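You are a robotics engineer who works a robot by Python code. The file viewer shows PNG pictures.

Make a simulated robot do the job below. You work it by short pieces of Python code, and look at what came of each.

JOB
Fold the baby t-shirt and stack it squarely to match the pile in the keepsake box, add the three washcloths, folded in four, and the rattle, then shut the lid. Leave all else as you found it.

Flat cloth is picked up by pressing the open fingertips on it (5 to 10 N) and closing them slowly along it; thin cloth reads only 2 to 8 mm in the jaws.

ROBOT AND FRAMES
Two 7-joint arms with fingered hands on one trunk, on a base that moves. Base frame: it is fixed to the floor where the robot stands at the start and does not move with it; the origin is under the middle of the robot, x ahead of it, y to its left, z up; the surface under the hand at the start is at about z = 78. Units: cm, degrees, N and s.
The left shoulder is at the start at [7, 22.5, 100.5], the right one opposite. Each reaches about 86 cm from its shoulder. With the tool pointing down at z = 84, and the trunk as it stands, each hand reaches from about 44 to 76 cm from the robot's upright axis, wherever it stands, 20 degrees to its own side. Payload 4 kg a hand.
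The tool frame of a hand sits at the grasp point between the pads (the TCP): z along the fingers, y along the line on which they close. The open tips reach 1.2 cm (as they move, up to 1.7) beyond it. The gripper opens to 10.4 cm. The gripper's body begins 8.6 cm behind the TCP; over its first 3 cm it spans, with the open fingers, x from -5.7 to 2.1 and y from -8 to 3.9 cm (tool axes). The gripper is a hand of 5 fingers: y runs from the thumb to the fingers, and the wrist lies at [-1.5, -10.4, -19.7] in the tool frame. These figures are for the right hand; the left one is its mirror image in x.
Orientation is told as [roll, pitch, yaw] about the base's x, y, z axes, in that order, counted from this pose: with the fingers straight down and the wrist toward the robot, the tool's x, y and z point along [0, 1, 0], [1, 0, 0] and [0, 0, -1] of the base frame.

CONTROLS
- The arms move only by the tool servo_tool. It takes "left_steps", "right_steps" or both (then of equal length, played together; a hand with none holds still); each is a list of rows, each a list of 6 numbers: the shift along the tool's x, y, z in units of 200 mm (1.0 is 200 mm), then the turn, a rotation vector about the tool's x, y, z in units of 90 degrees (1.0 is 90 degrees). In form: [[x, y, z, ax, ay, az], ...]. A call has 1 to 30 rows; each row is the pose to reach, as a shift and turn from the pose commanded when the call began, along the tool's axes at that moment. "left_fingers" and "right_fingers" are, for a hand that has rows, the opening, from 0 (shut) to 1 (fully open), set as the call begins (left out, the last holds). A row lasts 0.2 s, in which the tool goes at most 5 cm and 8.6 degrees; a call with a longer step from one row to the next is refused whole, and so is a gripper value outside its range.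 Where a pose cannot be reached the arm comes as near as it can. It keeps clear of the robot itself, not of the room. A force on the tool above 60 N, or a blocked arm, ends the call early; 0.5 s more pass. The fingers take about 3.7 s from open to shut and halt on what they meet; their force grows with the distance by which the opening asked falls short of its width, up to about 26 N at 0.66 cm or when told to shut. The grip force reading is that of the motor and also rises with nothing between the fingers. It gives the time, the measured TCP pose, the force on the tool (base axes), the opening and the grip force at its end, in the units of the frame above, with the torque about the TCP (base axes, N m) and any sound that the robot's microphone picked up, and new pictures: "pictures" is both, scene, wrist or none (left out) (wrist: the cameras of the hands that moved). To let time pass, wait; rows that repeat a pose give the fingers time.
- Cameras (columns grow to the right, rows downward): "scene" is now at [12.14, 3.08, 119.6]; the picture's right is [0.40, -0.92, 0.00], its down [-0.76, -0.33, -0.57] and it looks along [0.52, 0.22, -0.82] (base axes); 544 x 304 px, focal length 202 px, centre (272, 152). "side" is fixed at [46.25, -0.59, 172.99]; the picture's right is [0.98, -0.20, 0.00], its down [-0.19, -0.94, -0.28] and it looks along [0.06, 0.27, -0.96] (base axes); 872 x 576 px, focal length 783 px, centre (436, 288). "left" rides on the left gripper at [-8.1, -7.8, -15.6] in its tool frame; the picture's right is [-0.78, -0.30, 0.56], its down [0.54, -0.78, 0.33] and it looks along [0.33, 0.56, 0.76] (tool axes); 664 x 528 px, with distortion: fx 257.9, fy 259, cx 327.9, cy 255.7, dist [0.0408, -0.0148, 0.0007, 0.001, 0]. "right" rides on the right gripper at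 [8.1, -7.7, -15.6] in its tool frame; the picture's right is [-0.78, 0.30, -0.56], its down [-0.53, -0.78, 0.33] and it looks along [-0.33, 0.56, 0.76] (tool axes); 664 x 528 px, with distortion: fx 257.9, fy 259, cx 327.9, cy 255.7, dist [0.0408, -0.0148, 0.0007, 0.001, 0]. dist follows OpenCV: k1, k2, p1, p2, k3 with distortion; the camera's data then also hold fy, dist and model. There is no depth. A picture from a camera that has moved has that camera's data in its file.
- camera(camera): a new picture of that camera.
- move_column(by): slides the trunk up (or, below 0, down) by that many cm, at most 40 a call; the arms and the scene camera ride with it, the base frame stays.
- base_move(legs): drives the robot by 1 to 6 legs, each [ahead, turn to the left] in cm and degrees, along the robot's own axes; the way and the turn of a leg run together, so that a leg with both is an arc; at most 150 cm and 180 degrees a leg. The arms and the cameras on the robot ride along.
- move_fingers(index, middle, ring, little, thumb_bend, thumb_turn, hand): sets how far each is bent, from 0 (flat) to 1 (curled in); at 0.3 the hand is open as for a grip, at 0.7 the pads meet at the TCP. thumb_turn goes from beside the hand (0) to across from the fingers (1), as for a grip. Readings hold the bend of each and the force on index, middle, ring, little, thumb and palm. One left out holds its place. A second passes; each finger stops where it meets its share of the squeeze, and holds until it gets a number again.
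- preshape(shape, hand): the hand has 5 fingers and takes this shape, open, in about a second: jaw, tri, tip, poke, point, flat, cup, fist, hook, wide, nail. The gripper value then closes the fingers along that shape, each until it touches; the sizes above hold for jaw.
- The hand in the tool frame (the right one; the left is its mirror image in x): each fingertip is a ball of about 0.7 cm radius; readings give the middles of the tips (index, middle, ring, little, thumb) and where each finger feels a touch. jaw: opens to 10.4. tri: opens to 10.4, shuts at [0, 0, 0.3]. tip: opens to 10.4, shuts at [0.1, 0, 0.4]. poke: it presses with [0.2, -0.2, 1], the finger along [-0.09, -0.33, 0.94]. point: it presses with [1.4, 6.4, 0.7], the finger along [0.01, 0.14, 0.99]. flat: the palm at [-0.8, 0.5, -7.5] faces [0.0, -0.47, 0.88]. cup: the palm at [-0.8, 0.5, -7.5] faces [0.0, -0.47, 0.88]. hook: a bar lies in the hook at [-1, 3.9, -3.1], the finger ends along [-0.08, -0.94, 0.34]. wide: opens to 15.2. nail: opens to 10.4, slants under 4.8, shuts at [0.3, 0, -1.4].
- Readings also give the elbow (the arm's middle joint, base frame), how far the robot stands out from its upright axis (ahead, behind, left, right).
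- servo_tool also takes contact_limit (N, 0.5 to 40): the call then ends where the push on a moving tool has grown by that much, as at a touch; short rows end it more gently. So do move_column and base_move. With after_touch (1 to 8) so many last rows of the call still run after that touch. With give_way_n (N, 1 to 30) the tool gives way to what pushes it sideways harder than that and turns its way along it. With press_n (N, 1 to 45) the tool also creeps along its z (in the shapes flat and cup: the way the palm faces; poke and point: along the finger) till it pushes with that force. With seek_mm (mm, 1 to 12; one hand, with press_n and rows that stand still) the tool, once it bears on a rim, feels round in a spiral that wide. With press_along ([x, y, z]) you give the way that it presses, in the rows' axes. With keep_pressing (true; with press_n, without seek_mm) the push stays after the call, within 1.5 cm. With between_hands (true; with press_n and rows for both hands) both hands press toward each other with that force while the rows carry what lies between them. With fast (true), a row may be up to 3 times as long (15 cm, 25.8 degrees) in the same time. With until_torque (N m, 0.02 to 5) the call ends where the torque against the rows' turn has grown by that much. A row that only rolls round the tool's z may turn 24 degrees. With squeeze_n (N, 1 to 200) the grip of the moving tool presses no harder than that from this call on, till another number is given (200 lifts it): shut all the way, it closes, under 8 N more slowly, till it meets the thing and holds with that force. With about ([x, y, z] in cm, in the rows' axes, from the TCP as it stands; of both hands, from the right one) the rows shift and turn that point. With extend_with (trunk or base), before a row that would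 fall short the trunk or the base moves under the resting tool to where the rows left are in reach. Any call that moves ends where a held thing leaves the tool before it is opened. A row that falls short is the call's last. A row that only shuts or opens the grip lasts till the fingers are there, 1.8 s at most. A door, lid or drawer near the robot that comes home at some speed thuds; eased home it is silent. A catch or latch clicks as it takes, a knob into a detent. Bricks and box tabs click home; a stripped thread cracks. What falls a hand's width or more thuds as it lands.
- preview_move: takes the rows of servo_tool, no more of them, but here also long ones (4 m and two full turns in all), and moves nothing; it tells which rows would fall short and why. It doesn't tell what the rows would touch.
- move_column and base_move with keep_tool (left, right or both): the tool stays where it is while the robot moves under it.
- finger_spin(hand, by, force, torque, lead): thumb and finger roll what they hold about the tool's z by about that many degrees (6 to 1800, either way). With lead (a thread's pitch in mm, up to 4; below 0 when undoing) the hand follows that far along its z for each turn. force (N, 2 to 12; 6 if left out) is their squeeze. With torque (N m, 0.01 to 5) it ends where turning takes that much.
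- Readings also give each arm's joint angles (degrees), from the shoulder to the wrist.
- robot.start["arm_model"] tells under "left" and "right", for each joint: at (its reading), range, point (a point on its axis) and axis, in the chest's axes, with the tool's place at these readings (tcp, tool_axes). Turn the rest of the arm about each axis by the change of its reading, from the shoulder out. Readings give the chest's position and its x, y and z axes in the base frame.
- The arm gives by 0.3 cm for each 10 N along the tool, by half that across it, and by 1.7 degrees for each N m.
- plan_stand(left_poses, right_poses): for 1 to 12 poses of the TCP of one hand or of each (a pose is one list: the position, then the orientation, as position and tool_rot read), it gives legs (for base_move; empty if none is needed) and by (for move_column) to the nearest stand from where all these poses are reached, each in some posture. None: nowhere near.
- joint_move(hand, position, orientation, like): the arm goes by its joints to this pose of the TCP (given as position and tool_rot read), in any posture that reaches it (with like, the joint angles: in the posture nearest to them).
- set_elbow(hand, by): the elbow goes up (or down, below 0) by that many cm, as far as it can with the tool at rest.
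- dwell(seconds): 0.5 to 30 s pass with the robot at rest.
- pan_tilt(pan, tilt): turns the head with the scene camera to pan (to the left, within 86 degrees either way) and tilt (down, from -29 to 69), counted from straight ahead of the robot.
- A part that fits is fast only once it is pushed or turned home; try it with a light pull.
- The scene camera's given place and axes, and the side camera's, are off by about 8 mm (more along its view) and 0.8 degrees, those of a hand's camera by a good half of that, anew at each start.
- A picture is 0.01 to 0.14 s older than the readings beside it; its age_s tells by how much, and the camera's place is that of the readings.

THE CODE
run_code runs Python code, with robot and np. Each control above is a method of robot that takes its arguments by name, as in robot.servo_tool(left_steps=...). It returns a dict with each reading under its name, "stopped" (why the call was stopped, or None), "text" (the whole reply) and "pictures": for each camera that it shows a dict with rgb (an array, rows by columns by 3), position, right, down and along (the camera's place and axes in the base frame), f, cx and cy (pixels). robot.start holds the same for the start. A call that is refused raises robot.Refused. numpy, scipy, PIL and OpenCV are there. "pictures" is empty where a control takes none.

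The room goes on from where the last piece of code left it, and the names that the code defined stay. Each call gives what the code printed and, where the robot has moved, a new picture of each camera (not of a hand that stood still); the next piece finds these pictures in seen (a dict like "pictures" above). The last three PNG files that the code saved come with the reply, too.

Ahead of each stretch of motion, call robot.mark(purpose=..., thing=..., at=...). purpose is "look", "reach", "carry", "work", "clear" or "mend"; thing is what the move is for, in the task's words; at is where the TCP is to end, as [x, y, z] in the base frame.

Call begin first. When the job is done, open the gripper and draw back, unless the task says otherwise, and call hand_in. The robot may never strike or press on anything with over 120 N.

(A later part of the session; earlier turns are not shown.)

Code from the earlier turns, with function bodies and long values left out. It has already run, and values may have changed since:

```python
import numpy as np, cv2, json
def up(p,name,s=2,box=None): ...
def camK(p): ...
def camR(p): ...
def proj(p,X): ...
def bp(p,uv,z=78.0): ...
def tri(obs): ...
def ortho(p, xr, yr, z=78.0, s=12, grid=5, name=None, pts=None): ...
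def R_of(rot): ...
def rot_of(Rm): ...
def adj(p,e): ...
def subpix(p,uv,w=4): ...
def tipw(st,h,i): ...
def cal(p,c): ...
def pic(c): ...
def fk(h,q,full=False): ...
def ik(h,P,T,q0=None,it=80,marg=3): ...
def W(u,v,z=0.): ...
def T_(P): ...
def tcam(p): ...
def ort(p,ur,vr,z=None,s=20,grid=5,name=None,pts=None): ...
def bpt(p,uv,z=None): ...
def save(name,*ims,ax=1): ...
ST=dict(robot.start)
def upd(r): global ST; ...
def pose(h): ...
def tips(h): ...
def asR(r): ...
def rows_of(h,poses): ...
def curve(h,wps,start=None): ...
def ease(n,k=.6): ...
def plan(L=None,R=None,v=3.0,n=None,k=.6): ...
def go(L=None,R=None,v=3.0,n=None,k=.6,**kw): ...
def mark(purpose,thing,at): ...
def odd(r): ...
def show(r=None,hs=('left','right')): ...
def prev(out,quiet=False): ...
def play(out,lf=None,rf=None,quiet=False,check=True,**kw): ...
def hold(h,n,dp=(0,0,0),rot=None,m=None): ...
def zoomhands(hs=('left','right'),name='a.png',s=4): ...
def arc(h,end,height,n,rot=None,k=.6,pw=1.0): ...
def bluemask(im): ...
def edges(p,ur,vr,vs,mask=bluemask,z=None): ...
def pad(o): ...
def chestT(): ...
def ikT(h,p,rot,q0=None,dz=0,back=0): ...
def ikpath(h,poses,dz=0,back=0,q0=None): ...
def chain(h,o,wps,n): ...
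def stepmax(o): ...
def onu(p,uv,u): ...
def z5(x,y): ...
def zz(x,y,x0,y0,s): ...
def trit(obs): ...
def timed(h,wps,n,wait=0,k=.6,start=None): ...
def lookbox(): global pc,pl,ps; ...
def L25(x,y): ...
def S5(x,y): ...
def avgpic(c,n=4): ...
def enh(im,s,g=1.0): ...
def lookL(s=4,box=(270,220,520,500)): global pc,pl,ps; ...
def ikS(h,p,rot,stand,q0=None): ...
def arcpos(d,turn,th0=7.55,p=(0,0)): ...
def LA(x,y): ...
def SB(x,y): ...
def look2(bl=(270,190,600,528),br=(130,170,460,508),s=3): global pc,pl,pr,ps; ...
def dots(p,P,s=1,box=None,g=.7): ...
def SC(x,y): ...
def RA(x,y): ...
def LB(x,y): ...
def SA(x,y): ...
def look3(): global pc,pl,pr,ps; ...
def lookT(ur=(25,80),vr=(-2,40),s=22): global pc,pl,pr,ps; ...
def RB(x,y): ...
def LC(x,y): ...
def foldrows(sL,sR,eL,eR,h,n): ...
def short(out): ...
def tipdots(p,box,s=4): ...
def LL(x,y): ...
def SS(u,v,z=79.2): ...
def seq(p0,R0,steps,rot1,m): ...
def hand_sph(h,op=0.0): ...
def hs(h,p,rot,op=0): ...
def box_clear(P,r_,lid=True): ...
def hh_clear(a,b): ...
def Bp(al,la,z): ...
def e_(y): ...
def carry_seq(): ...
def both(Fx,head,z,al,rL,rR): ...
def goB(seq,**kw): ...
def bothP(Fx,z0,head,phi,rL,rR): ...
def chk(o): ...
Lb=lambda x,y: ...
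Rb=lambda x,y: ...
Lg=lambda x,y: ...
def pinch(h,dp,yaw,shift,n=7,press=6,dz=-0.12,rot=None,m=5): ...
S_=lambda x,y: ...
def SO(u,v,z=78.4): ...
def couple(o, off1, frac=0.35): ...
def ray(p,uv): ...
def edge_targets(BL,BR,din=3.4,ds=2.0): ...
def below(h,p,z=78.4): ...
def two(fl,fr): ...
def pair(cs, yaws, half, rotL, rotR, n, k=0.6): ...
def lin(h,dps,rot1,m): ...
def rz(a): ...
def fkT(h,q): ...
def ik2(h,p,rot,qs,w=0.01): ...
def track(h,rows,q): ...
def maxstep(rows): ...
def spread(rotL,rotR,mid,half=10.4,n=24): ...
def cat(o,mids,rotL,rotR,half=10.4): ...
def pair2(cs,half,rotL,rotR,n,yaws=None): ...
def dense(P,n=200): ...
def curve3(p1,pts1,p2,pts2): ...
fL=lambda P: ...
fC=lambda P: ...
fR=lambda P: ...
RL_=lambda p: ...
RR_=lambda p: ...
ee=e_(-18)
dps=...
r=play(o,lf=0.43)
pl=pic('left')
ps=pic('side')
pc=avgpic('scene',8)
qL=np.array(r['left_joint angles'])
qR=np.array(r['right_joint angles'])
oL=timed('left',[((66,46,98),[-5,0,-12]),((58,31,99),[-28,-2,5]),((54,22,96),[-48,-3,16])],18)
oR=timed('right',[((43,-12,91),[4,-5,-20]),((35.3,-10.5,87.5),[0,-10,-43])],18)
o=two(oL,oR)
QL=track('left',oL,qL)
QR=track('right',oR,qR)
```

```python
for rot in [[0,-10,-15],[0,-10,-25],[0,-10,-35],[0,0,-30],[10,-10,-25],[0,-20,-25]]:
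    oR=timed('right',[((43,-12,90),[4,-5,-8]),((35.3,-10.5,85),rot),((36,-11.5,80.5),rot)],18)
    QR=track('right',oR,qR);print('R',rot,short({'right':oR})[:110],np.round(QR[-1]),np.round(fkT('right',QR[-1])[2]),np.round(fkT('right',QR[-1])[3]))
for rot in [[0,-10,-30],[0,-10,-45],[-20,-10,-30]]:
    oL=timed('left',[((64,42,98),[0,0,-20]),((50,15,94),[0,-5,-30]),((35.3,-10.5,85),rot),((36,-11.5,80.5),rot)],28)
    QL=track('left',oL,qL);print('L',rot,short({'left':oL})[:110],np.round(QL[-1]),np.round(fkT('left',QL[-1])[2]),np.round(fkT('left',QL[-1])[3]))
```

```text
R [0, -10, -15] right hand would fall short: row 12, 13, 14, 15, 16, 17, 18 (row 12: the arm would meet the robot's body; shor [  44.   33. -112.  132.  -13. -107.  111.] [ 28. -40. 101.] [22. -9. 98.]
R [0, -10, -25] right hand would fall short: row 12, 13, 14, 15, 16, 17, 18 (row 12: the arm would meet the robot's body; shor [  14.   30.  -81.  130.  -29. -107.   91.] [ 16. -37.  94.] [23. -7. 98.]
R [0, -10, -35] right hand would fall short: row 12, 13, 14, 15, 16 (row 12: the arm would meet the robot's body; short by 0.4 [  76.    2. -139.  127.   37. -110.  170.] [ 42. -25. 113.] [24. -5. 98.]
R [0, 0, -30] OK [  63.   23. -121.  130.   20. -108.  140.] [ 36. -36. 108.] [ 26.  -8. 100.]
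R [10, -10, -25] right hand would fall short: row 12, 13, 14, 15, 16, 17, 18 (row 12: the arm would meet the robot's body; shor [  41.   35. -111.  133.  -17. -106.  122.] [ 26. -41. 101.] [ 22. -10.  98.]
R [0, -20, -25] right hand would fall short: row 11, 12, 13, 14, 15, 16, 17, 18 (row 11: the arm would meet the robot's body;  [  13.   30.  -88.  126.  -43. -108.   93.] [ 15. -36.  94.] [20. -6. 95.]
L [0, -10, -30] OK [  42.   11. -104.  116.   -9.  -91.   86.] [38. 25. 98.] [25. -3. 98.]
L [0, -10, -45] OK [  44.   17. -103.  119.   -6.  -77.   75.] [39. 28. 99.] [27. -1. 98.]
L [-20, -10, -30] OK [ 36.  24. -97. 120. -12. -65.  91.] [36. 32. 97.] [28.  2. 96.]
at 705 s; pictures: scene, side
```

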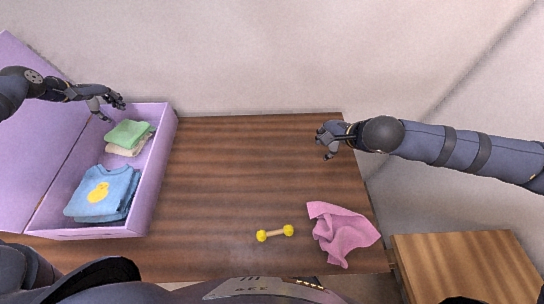

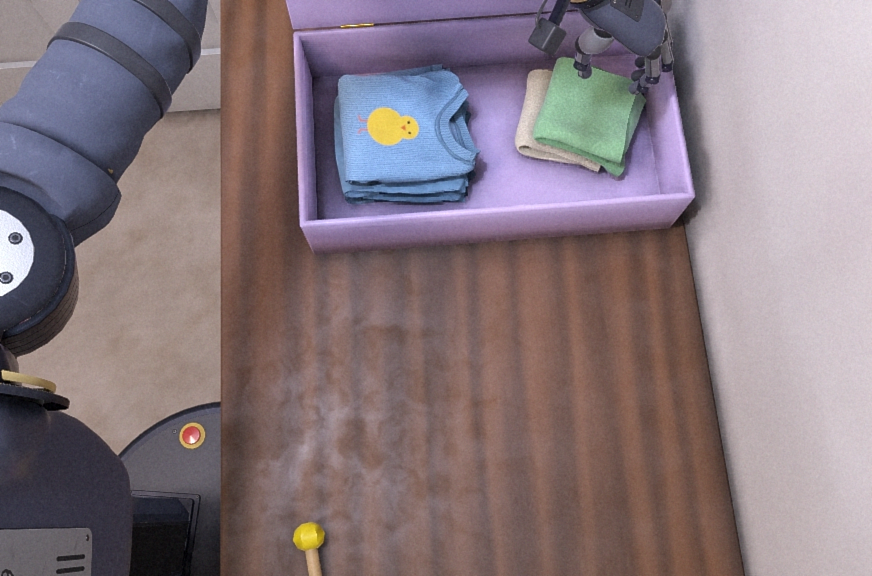

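```python
oL=timed('left',[((65,44,97),[0,0,-22]),((50,16,94),[0,-5,-32]),((38,-5,88.5),[0,-10,-38]),((35.0,-10,86),[0,-12,-38])],24)
o={'left':oL};print(maxstep(oL),short(o));chk({'left':oL,'right':hold('right',24)})
mark('reach','pink washcloth',(35,-10,86))
r=play(o,lf=0.36)
print(r['left_joint angles'])
pc=avgpic('scene',4);pl=avgpic('left',3);pr=avgpic('right',3)
save('a.png',enh(pl['rgb'],2.5,.7))
save('b.png',enh(pr['rgb'][330:528,0:300],5,.7))
```

```text
(np.float64(1.4085533786528845), np.float64(4.103710638436339)) OK
hh 10.0 box [np.float64(5.5), np.float64(23.0)]
t 709.9 stopped: None {'stops so far': 1}
  left [ 35.09 -10.11  85.75] [  0.3  -12.   -38.15] F [0.56 1.08 0.2 ] w 3.66 gf 0.0 [0.0, 0.0, 0.0, 0.1, 0.0, 0.0]
[44.2, 14.7, -102.0, 127.9, -7.8, -91.8, 78.1]
at 710 s; pictures: scene, left, side, a.png, b.png
```

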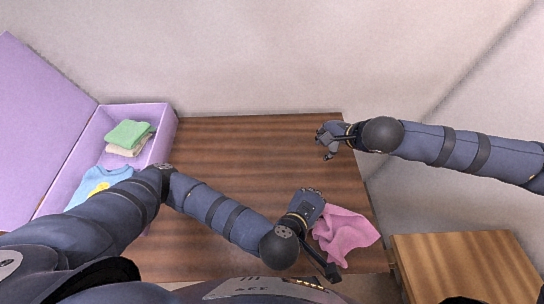

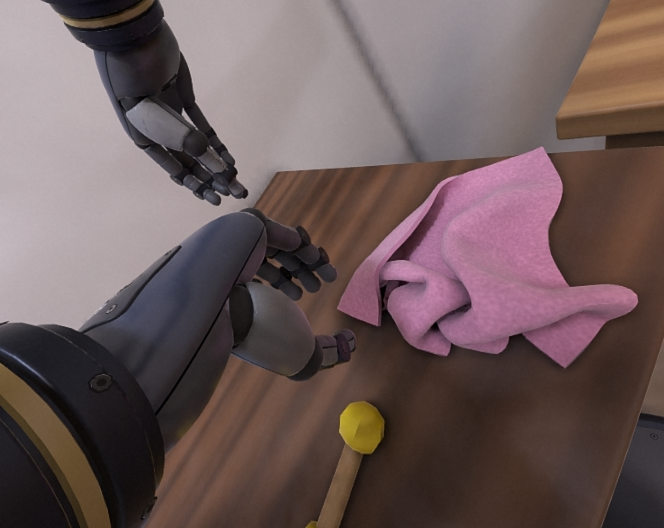

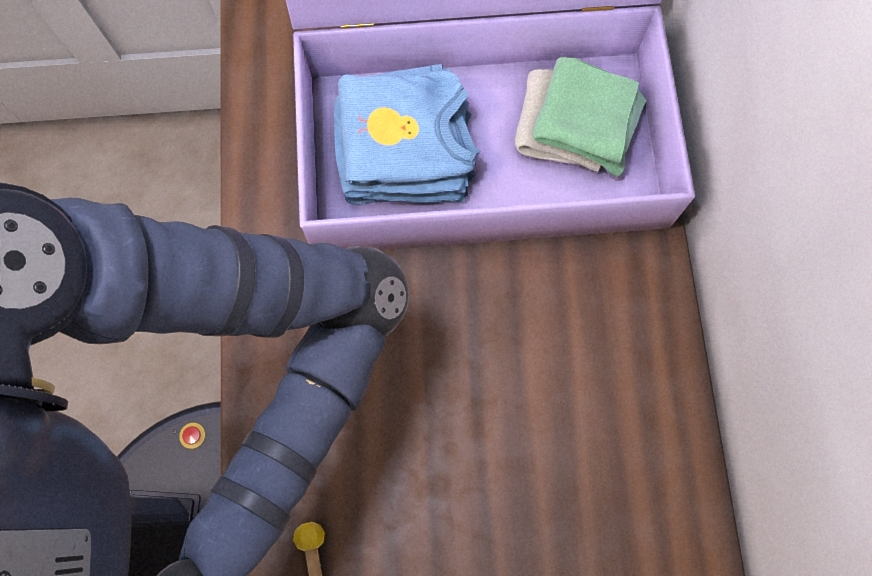

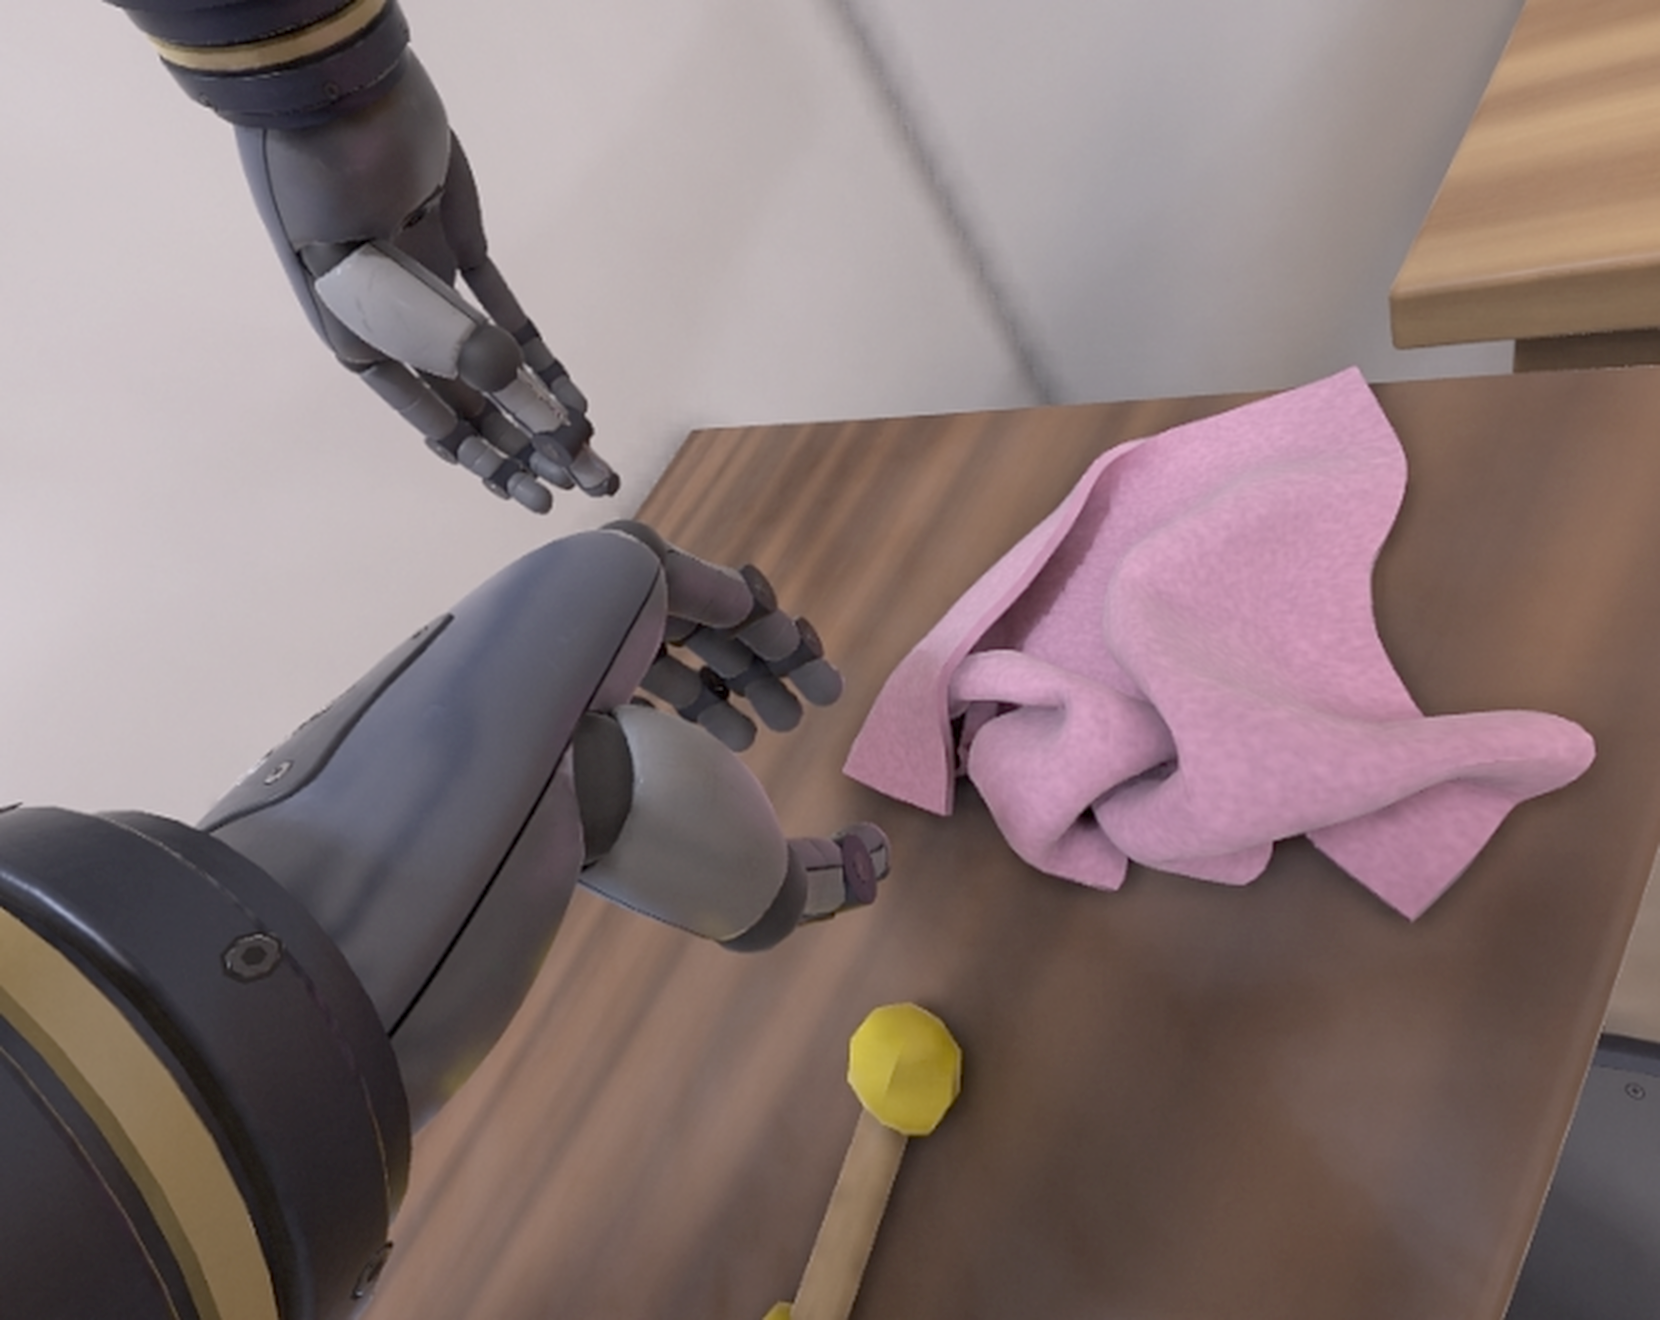

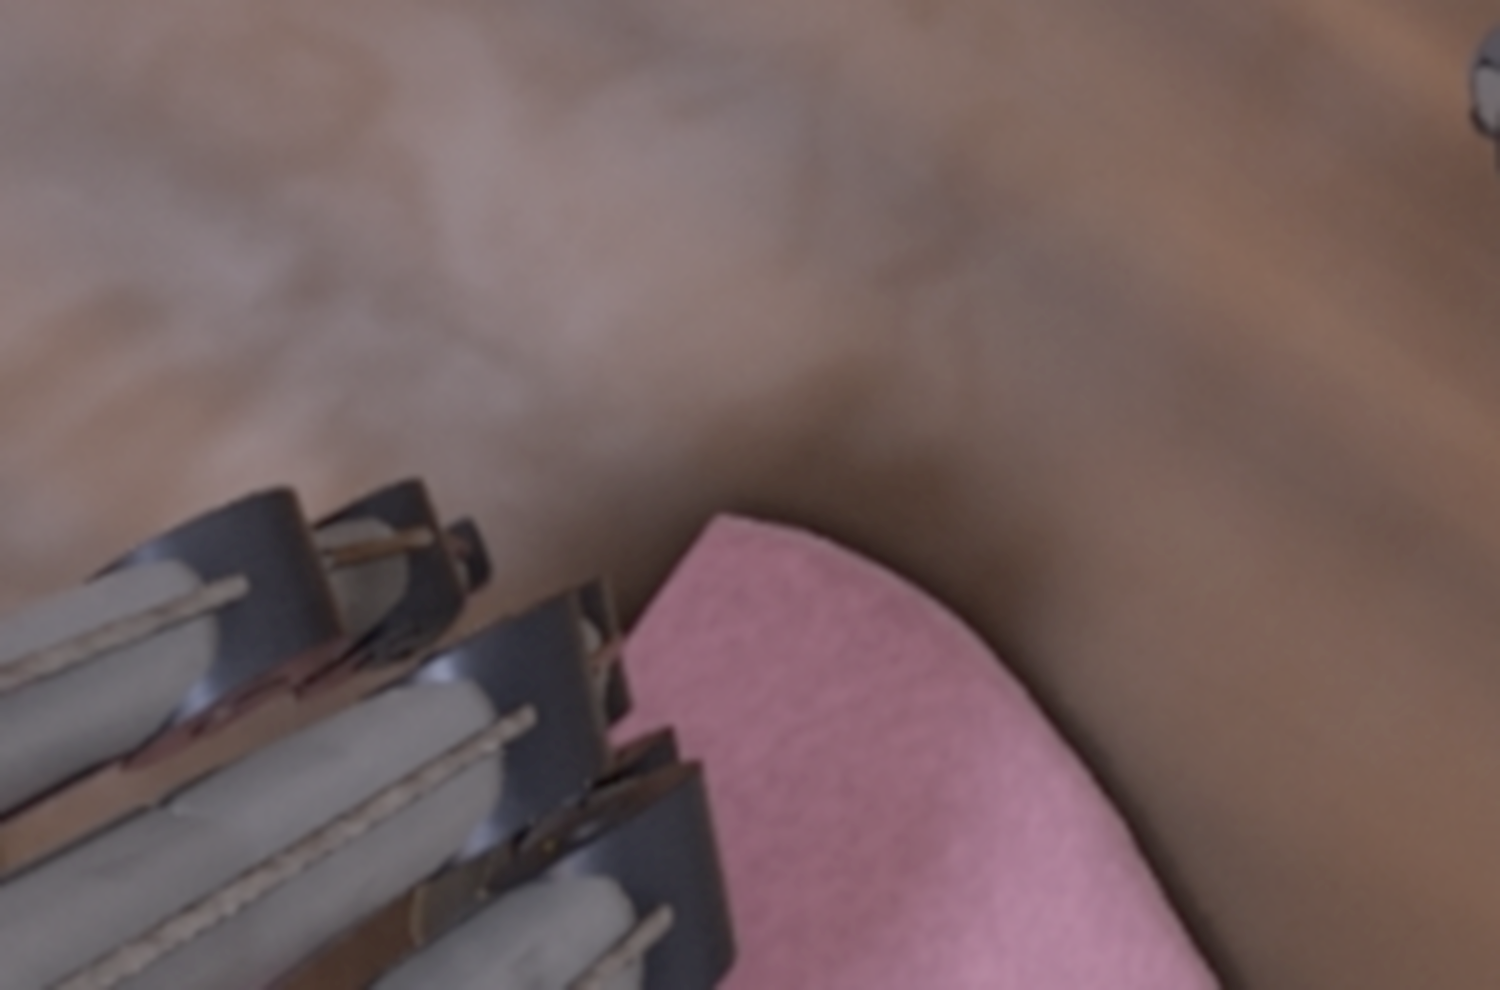

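```python
C1,e=trit([(pl,(379.3,325)),(pr,(89.7,518.4))]);print(C1,e)
print(trit([(pl,(379.3,325)),(pr,(89.7,518.4)),(pc,(310,219.2))]))
F1,e=trit([(pl,(337.5,308.5)),(pr,(144,433))]);print(F1,e)
print(trit([(pl,(541.5,146.8)),(pc,(380.8,235.4))]),trit([(pl,(565,368)),(pc,(326.7,261.3))]))
print(np.round(tcam(pl)['position'],1))
Eg=curve3(pl,[(379.3,325),(378.5,300),(378,278),(384,263),(400,246),(425,215),(440,188)],pc,np.array([(185,355),(260,320),(345,283),(430,288),(560,305),(680,312),(780,305),(830,330)])/12+[294.55,189.55])
print(np.round(Eg,1))
save('a.png',enh(pl['rgb'][230:370,320:470],9,.55))
```

```text
[ 34.95 -10.74  79.24] [[0.3, -0.5], [-0.6, -0.3]]
(array([ 34.98, -10.71,  79.23]), [[-0.2, -0.3], [-0.6, -1.3], [0.2, 0.2]])
[ 40.1  -10.18  79.38] [[0.4, -0.6], [-0.8, -0.4]]
(array([ 29.9 , -31.48,  77.54]), [[1.4, -0.5], [-0.3, -0.3]]) (array([ 23.51, -13.57,  79.26]), [[-1.3, -1.3], [-0.1, 0.3]])
[21.7 -9.8 99.3]
[[ 35.1 -10.7  78.9]
 [ 35.7 -12.6  80. ]
 [ 36.1 -14.2  81. ]
 [ 36.  -15.6  81.4]
 [ 35.9 -17.8  80.7]
 [ 35.5 -21.7  80.1]
 [ 35.4 -24.8  80.2]]
at 710 s; pictures: a.png
```

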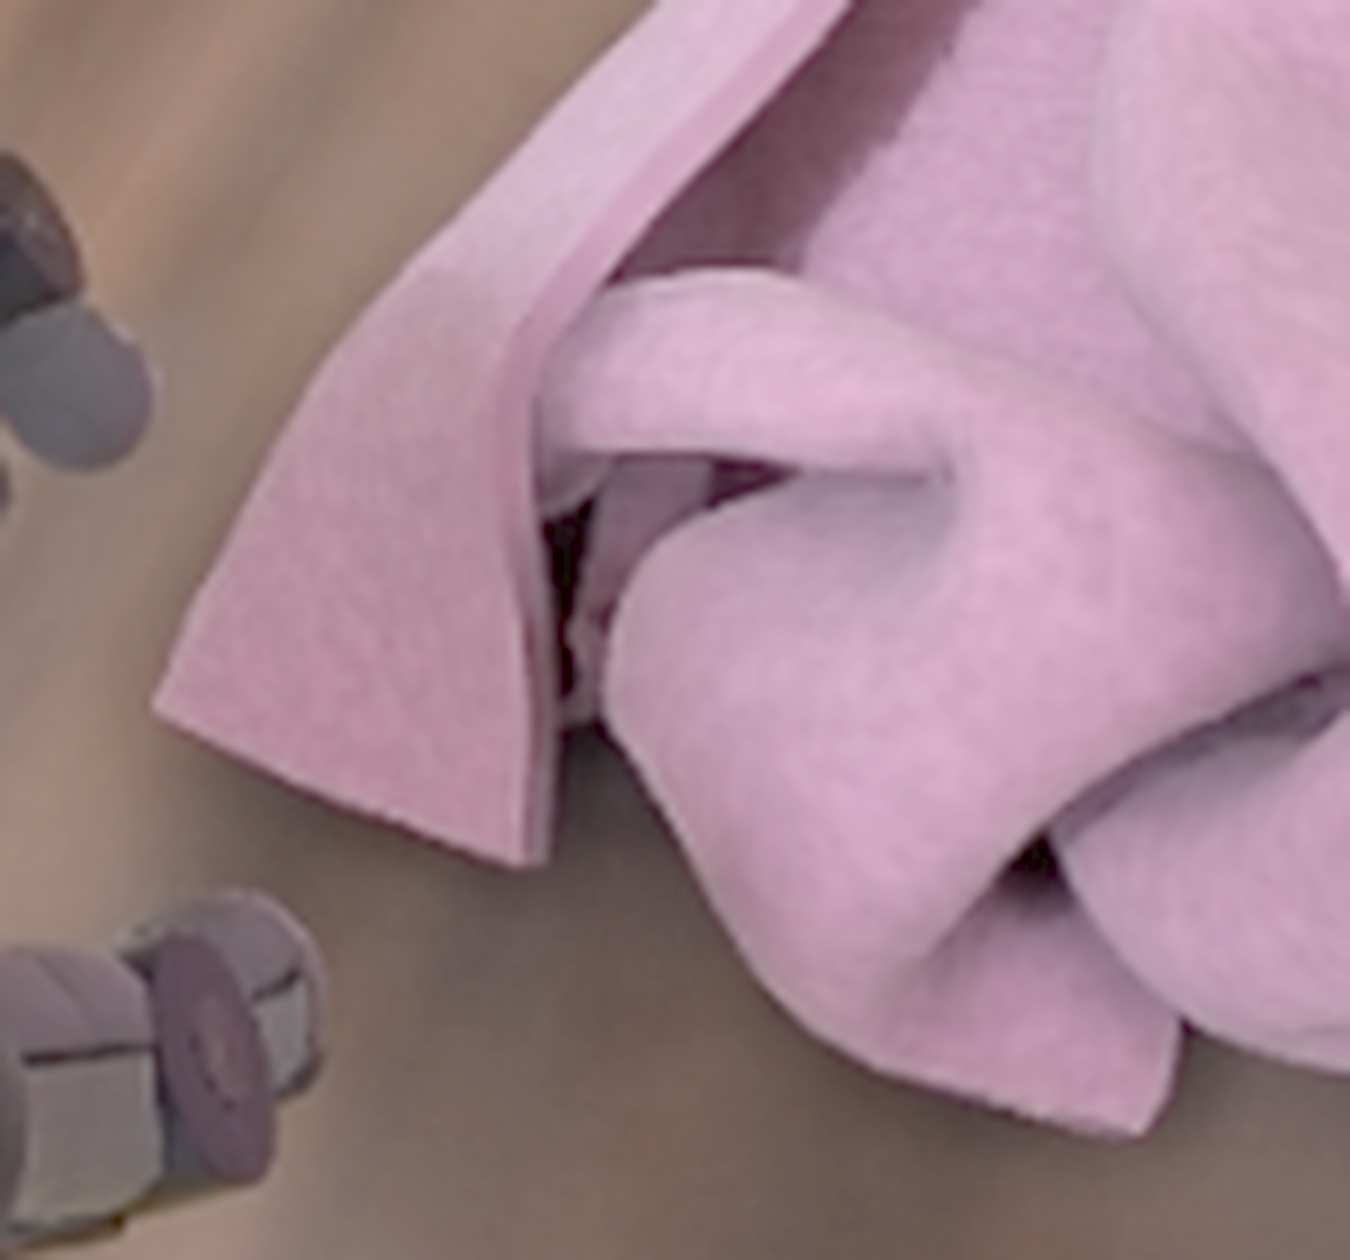

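```python
qL=np.array(r['left_joint angles'])
rotP=[0,-25,-30];Rp=asR(rotP);op=0.48
th=np.array([0,-(0.8+5.2*op),0.27])
print(ST['left_fingertips'])
TH=[(32.9,-9.7,81.3),(33.4,-10.1,79.15),(35.0,-11.5,78.95),(36.6,-12.1,79.35)]
oL=timed('left',[(np.array(t)-Rp@th,rotP) for t in TH],14)
o={'left':oL};print(maxstep(oL),short(o));chk({'left':oL,'right':hold('right',14)})
for a in oL[::2]+[oL[-1]]:
    S,rad=hs('left',a[0],rot_of(a[1]),op)
    print(np.round(a[0],1),round((np.linalg.norm(S-[31.6,-3.8,79.8],axis=1)-rad-1.8).min(),1),round((S[:,2]-rad).min(),1))
Q=track('left',oL,qL);print(np.round(Q[-1]),np.round(fkT('left',Q[-1])[2]),np.round(fkT('left',Q[-1])[3]))
```

```text
[[-0.59, 2.68, 0.37], [1.12, 2.51, 0.4], [2.76, 2.55, 0.02], [4.21, 2.81, -1.24], [-0.02, -2.61, 0.39]]
(np.float64(2.4434475506697098), np.float64(1.5384371631538958)) OK
hh 9.5 box [np.float64(37.0), np.float64(23.0)]
[ 35.1 -10.2  85.7] 4.1 84.0
[ 35.1 -10.3  85.5] 4.0 83.6
[ 35.2 -10.6  84.8] 3.8 82.6
[ 35.3 -11.   83.5] 3.4 81.2
[ 35.7 -11.4  81.3] 2.2 78.9
[ 37.  -12.6  80.6] 3.0 78.2
[ 38.6 -13.4  80.8] 4.2 78.4
[ 39.1 -13.5  81. ] 4.5 78.6
[  40.   10. -107.  111.  -27.  -87.   91.] [38. 25. 97.] [24. -3. 94.]
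at 710 s; pictures: scene, side
```

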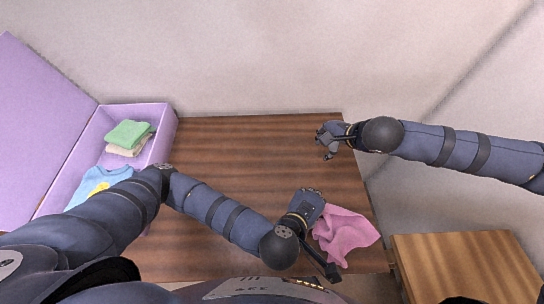

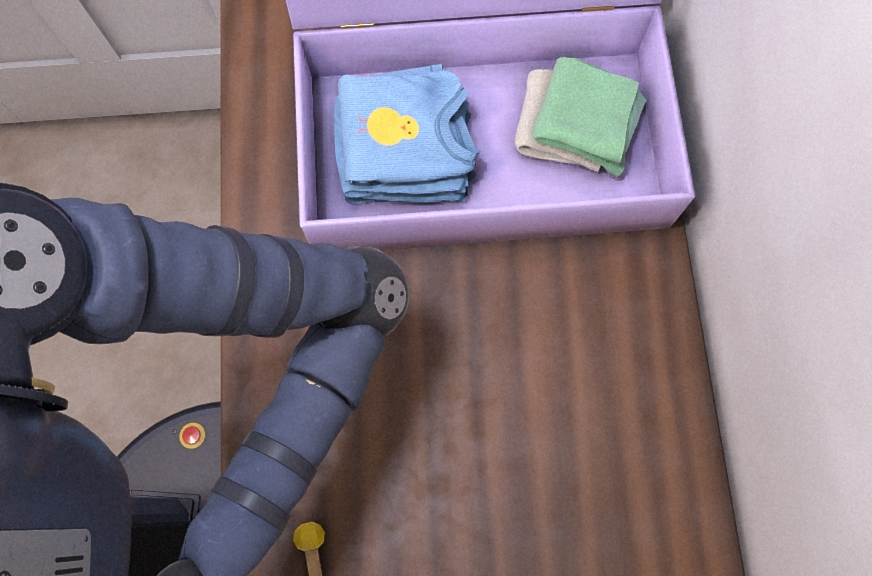

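```python
th=np.array([0,-3.25,0.37])
oL=timed('left',[(np.array(t)-Rp@th,rotP) for t in TH],15)
mark('reach','pink washcloth',oL[-1][0])
r=play({'left':oL},lf=op)
print(np.round(tips('left'),1))
pl=avgpic('left',3);pr=avgpic('right',3)
save('a.png',enh(pl['rgb'][200:440,240:500],5,.55))
save('b.png',enh(pr['rgb'][330:528,0:300],5,.7))
```

```text
t 713.3 stopped: None {'stops so far': 1}
  left [ 39.11 -13.47  81.1 ] [  0.1  -24.9  -29.95] F [ 0.05  0.41 -1.1 ] w 4.78 gf 0.1 [0.1, 0.1, 0.1, 0.0, 0.0, 0.0]
[[ 41.5 -15.5  82. ]
 [ 42.3 -14.1  82. ]
 [ 43.  -12.5  82.5]
 [ 43.4 -11.1  83.6]
 [ 36.7 -12.   79.4]]
at 713 s; pictures: scene, left, side, a.png, b.png
```

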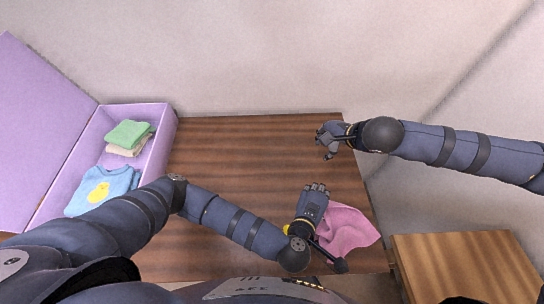

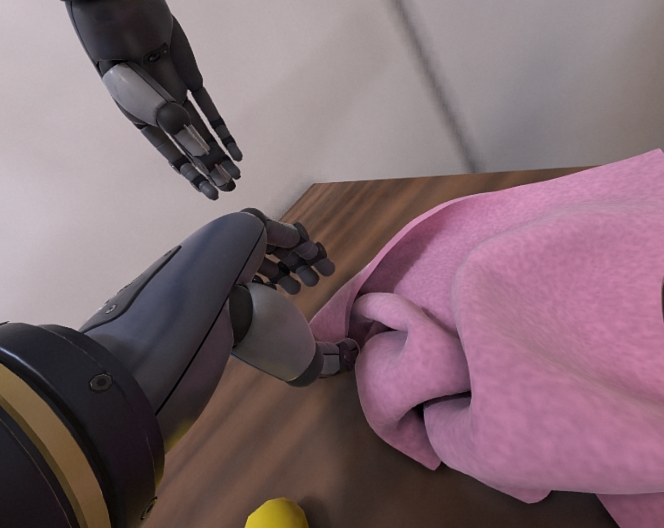

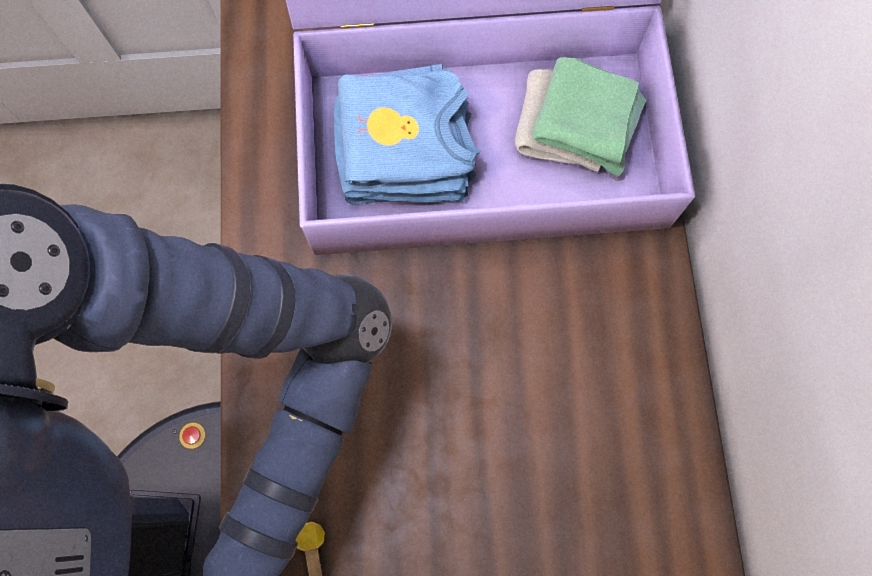

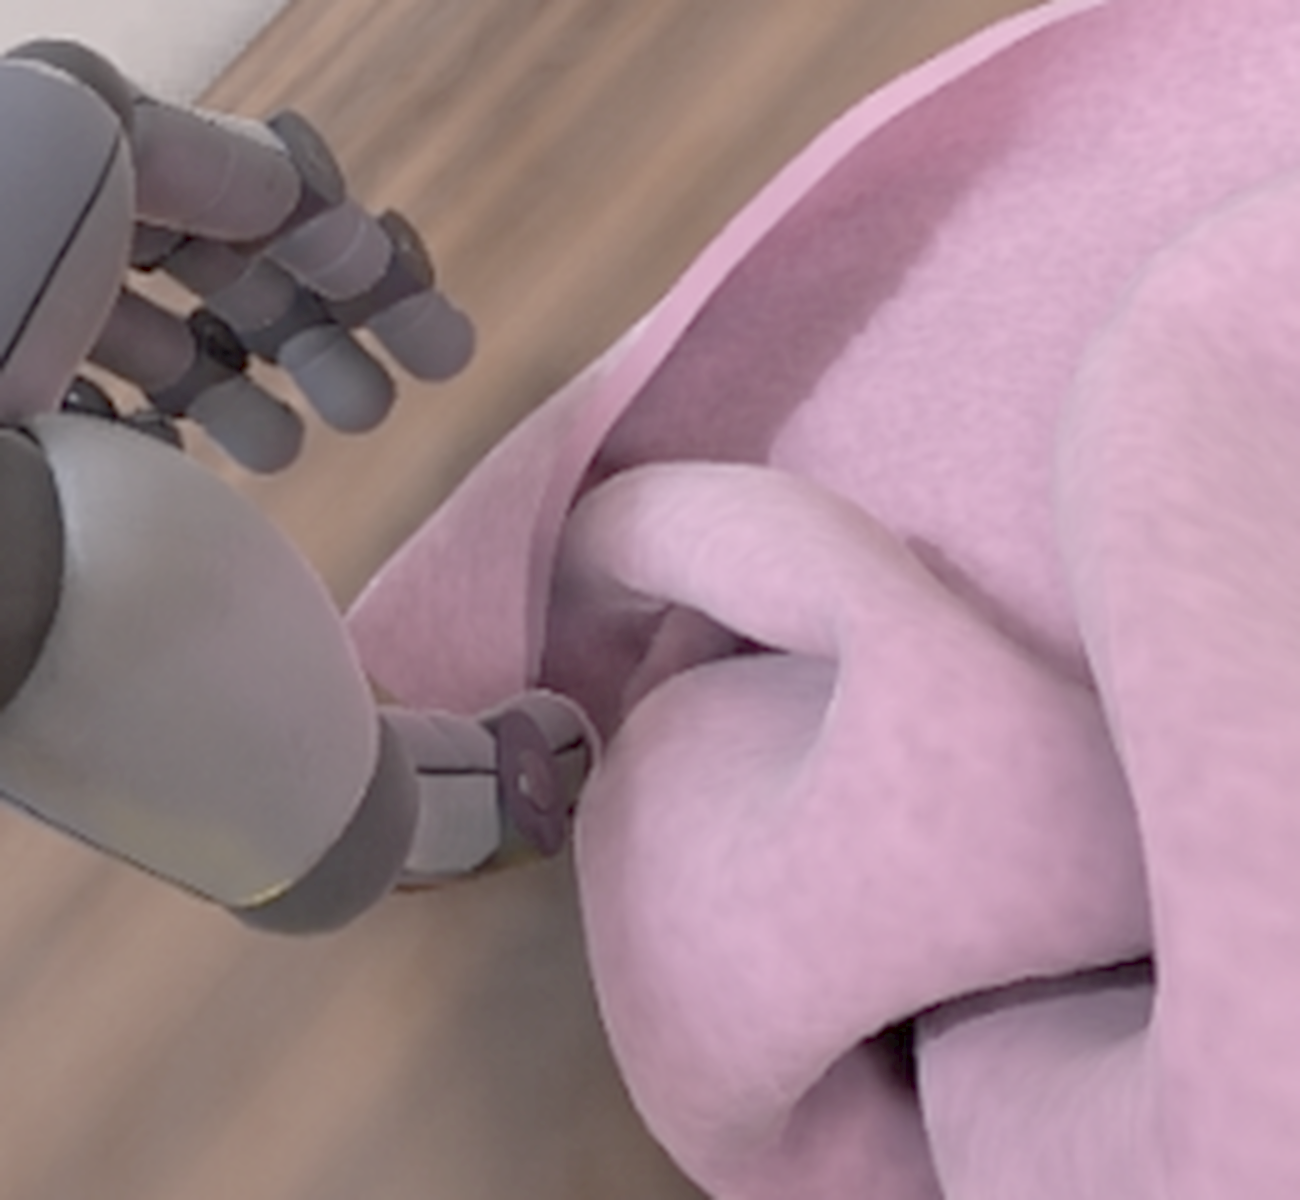

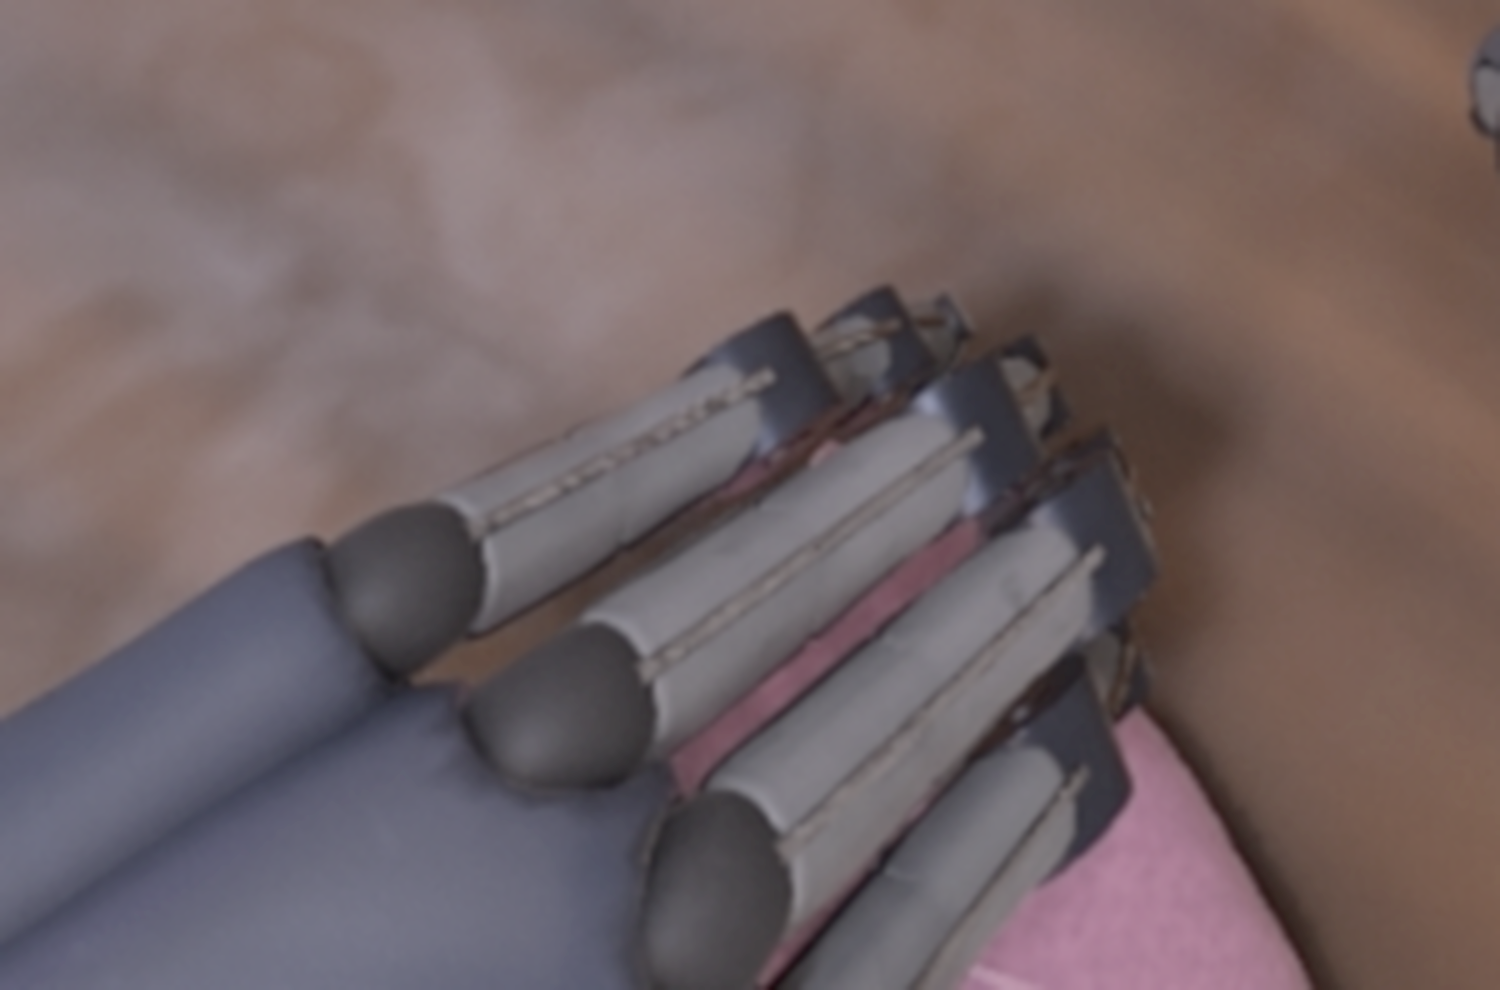

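```python
P=[C1,F1]+list(Eg[1:])+[tips('left')[4]]
sh=np.array([1.6,-0.9,0])
save('a.png',dots(pl,P,5,(280,180,480,400)),dots(pl,[np.array(x)+sh for x in P[:-1]],5,(280,180,480,400)))
print(np.round(tcam(pl)['position'],1))
pc=avgpic('scene',6);ort(pc,(18,46),(-36,-4),z=79,s=30,name='b.png')
```

```text
[ 23.4 -13.7  91.9]
at 713 s; pictures: a.png, b.png
```

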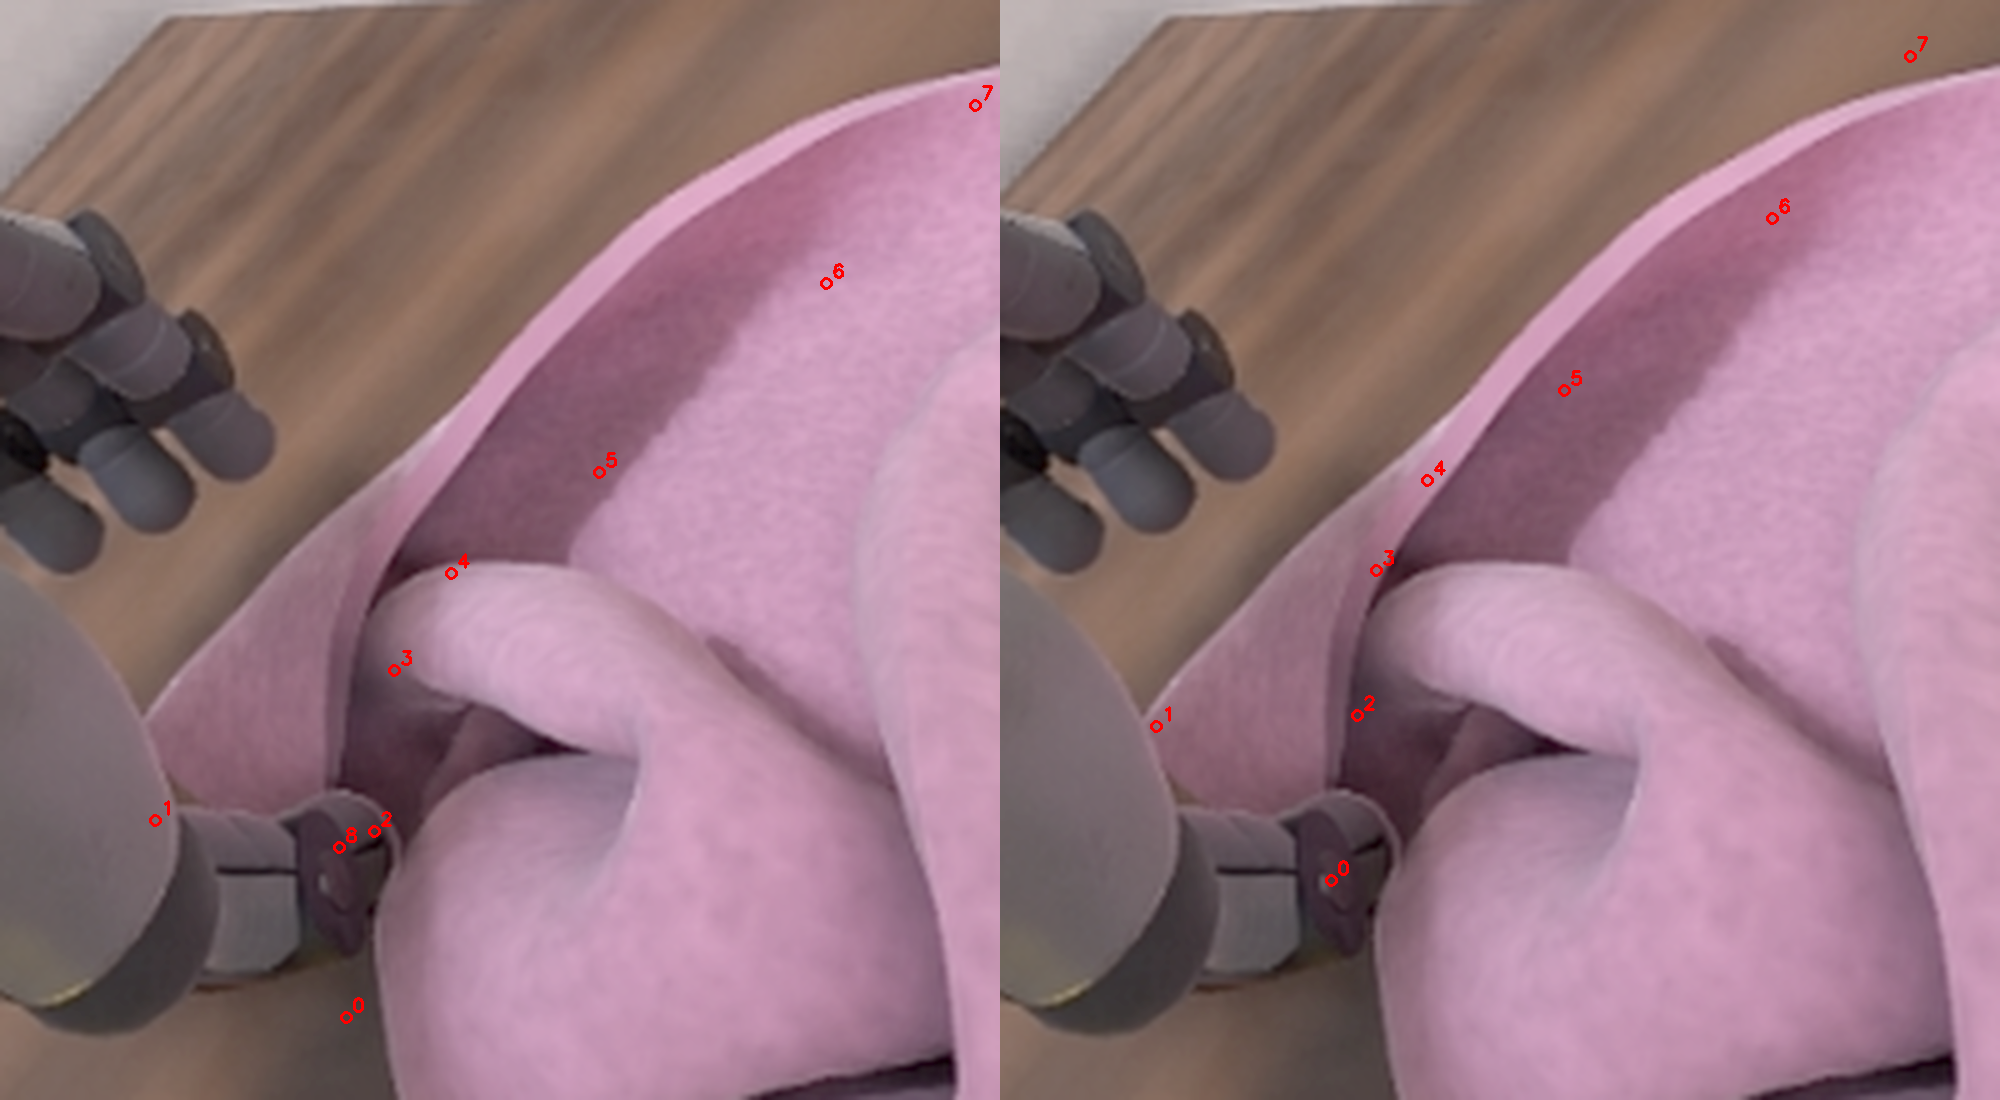

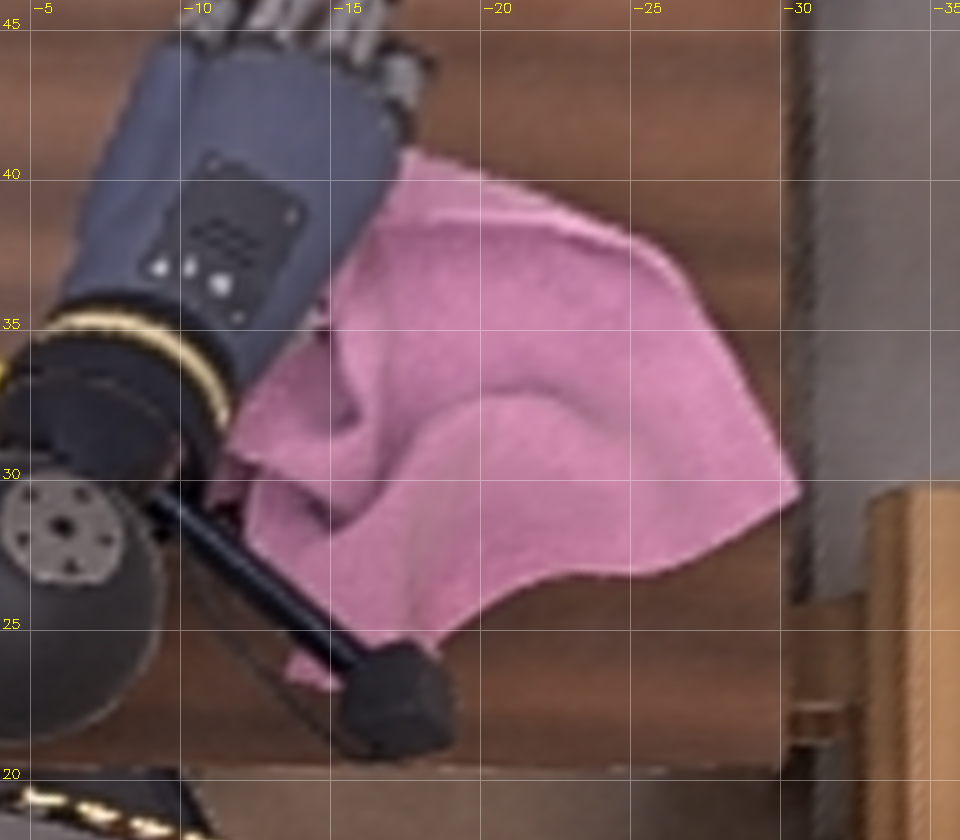

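```python
rotP2=[0,-27,-36];Rp2=asR(rotP2);rotP1=[0,-26,-33]
oL=timed('left',[(np.array((36.35,-12.5,78.95))-asR(rotP1)@th,rotP1),(np.array((36.9,-13.3,78.95))-Rp2@th,rotP2),(np.array((38.0,-13.7,79.2))-Rp2@th,rotP2)],8)
print(short({'left':oL}))
mark('mend','pink washcloth',oL[-1][0])
r=play({'left':oL})
print(np.round(tips('left'),1))
pl=avgpic('left',3);pc=avgpic('scene',4)
save('a.png',enh(pl['rgb'][200:440,240:500],5,.55))
```

```text
OK
t 715.4 stopped: None {'stops so far': 1}
  left [ 40.19 -15.26  81.  ] [ -0.2  -27.   -35.85] F [0.22 2.15 0.2 ] w 4.79 gf 0.0 [0.0, 0.1, 0.0, 0.1, 0.0, 0.0]
[[ 42.3 -17.5  82. ]
 [ 43.3 -16.2  82. ]
 [ 44.1 -14.7  82.5]
 [ 44.6 -13.3  83.6]
 [ 38.  -13.6  79.2]]
at 715 s; pictures: scene, left, side, a.png
```

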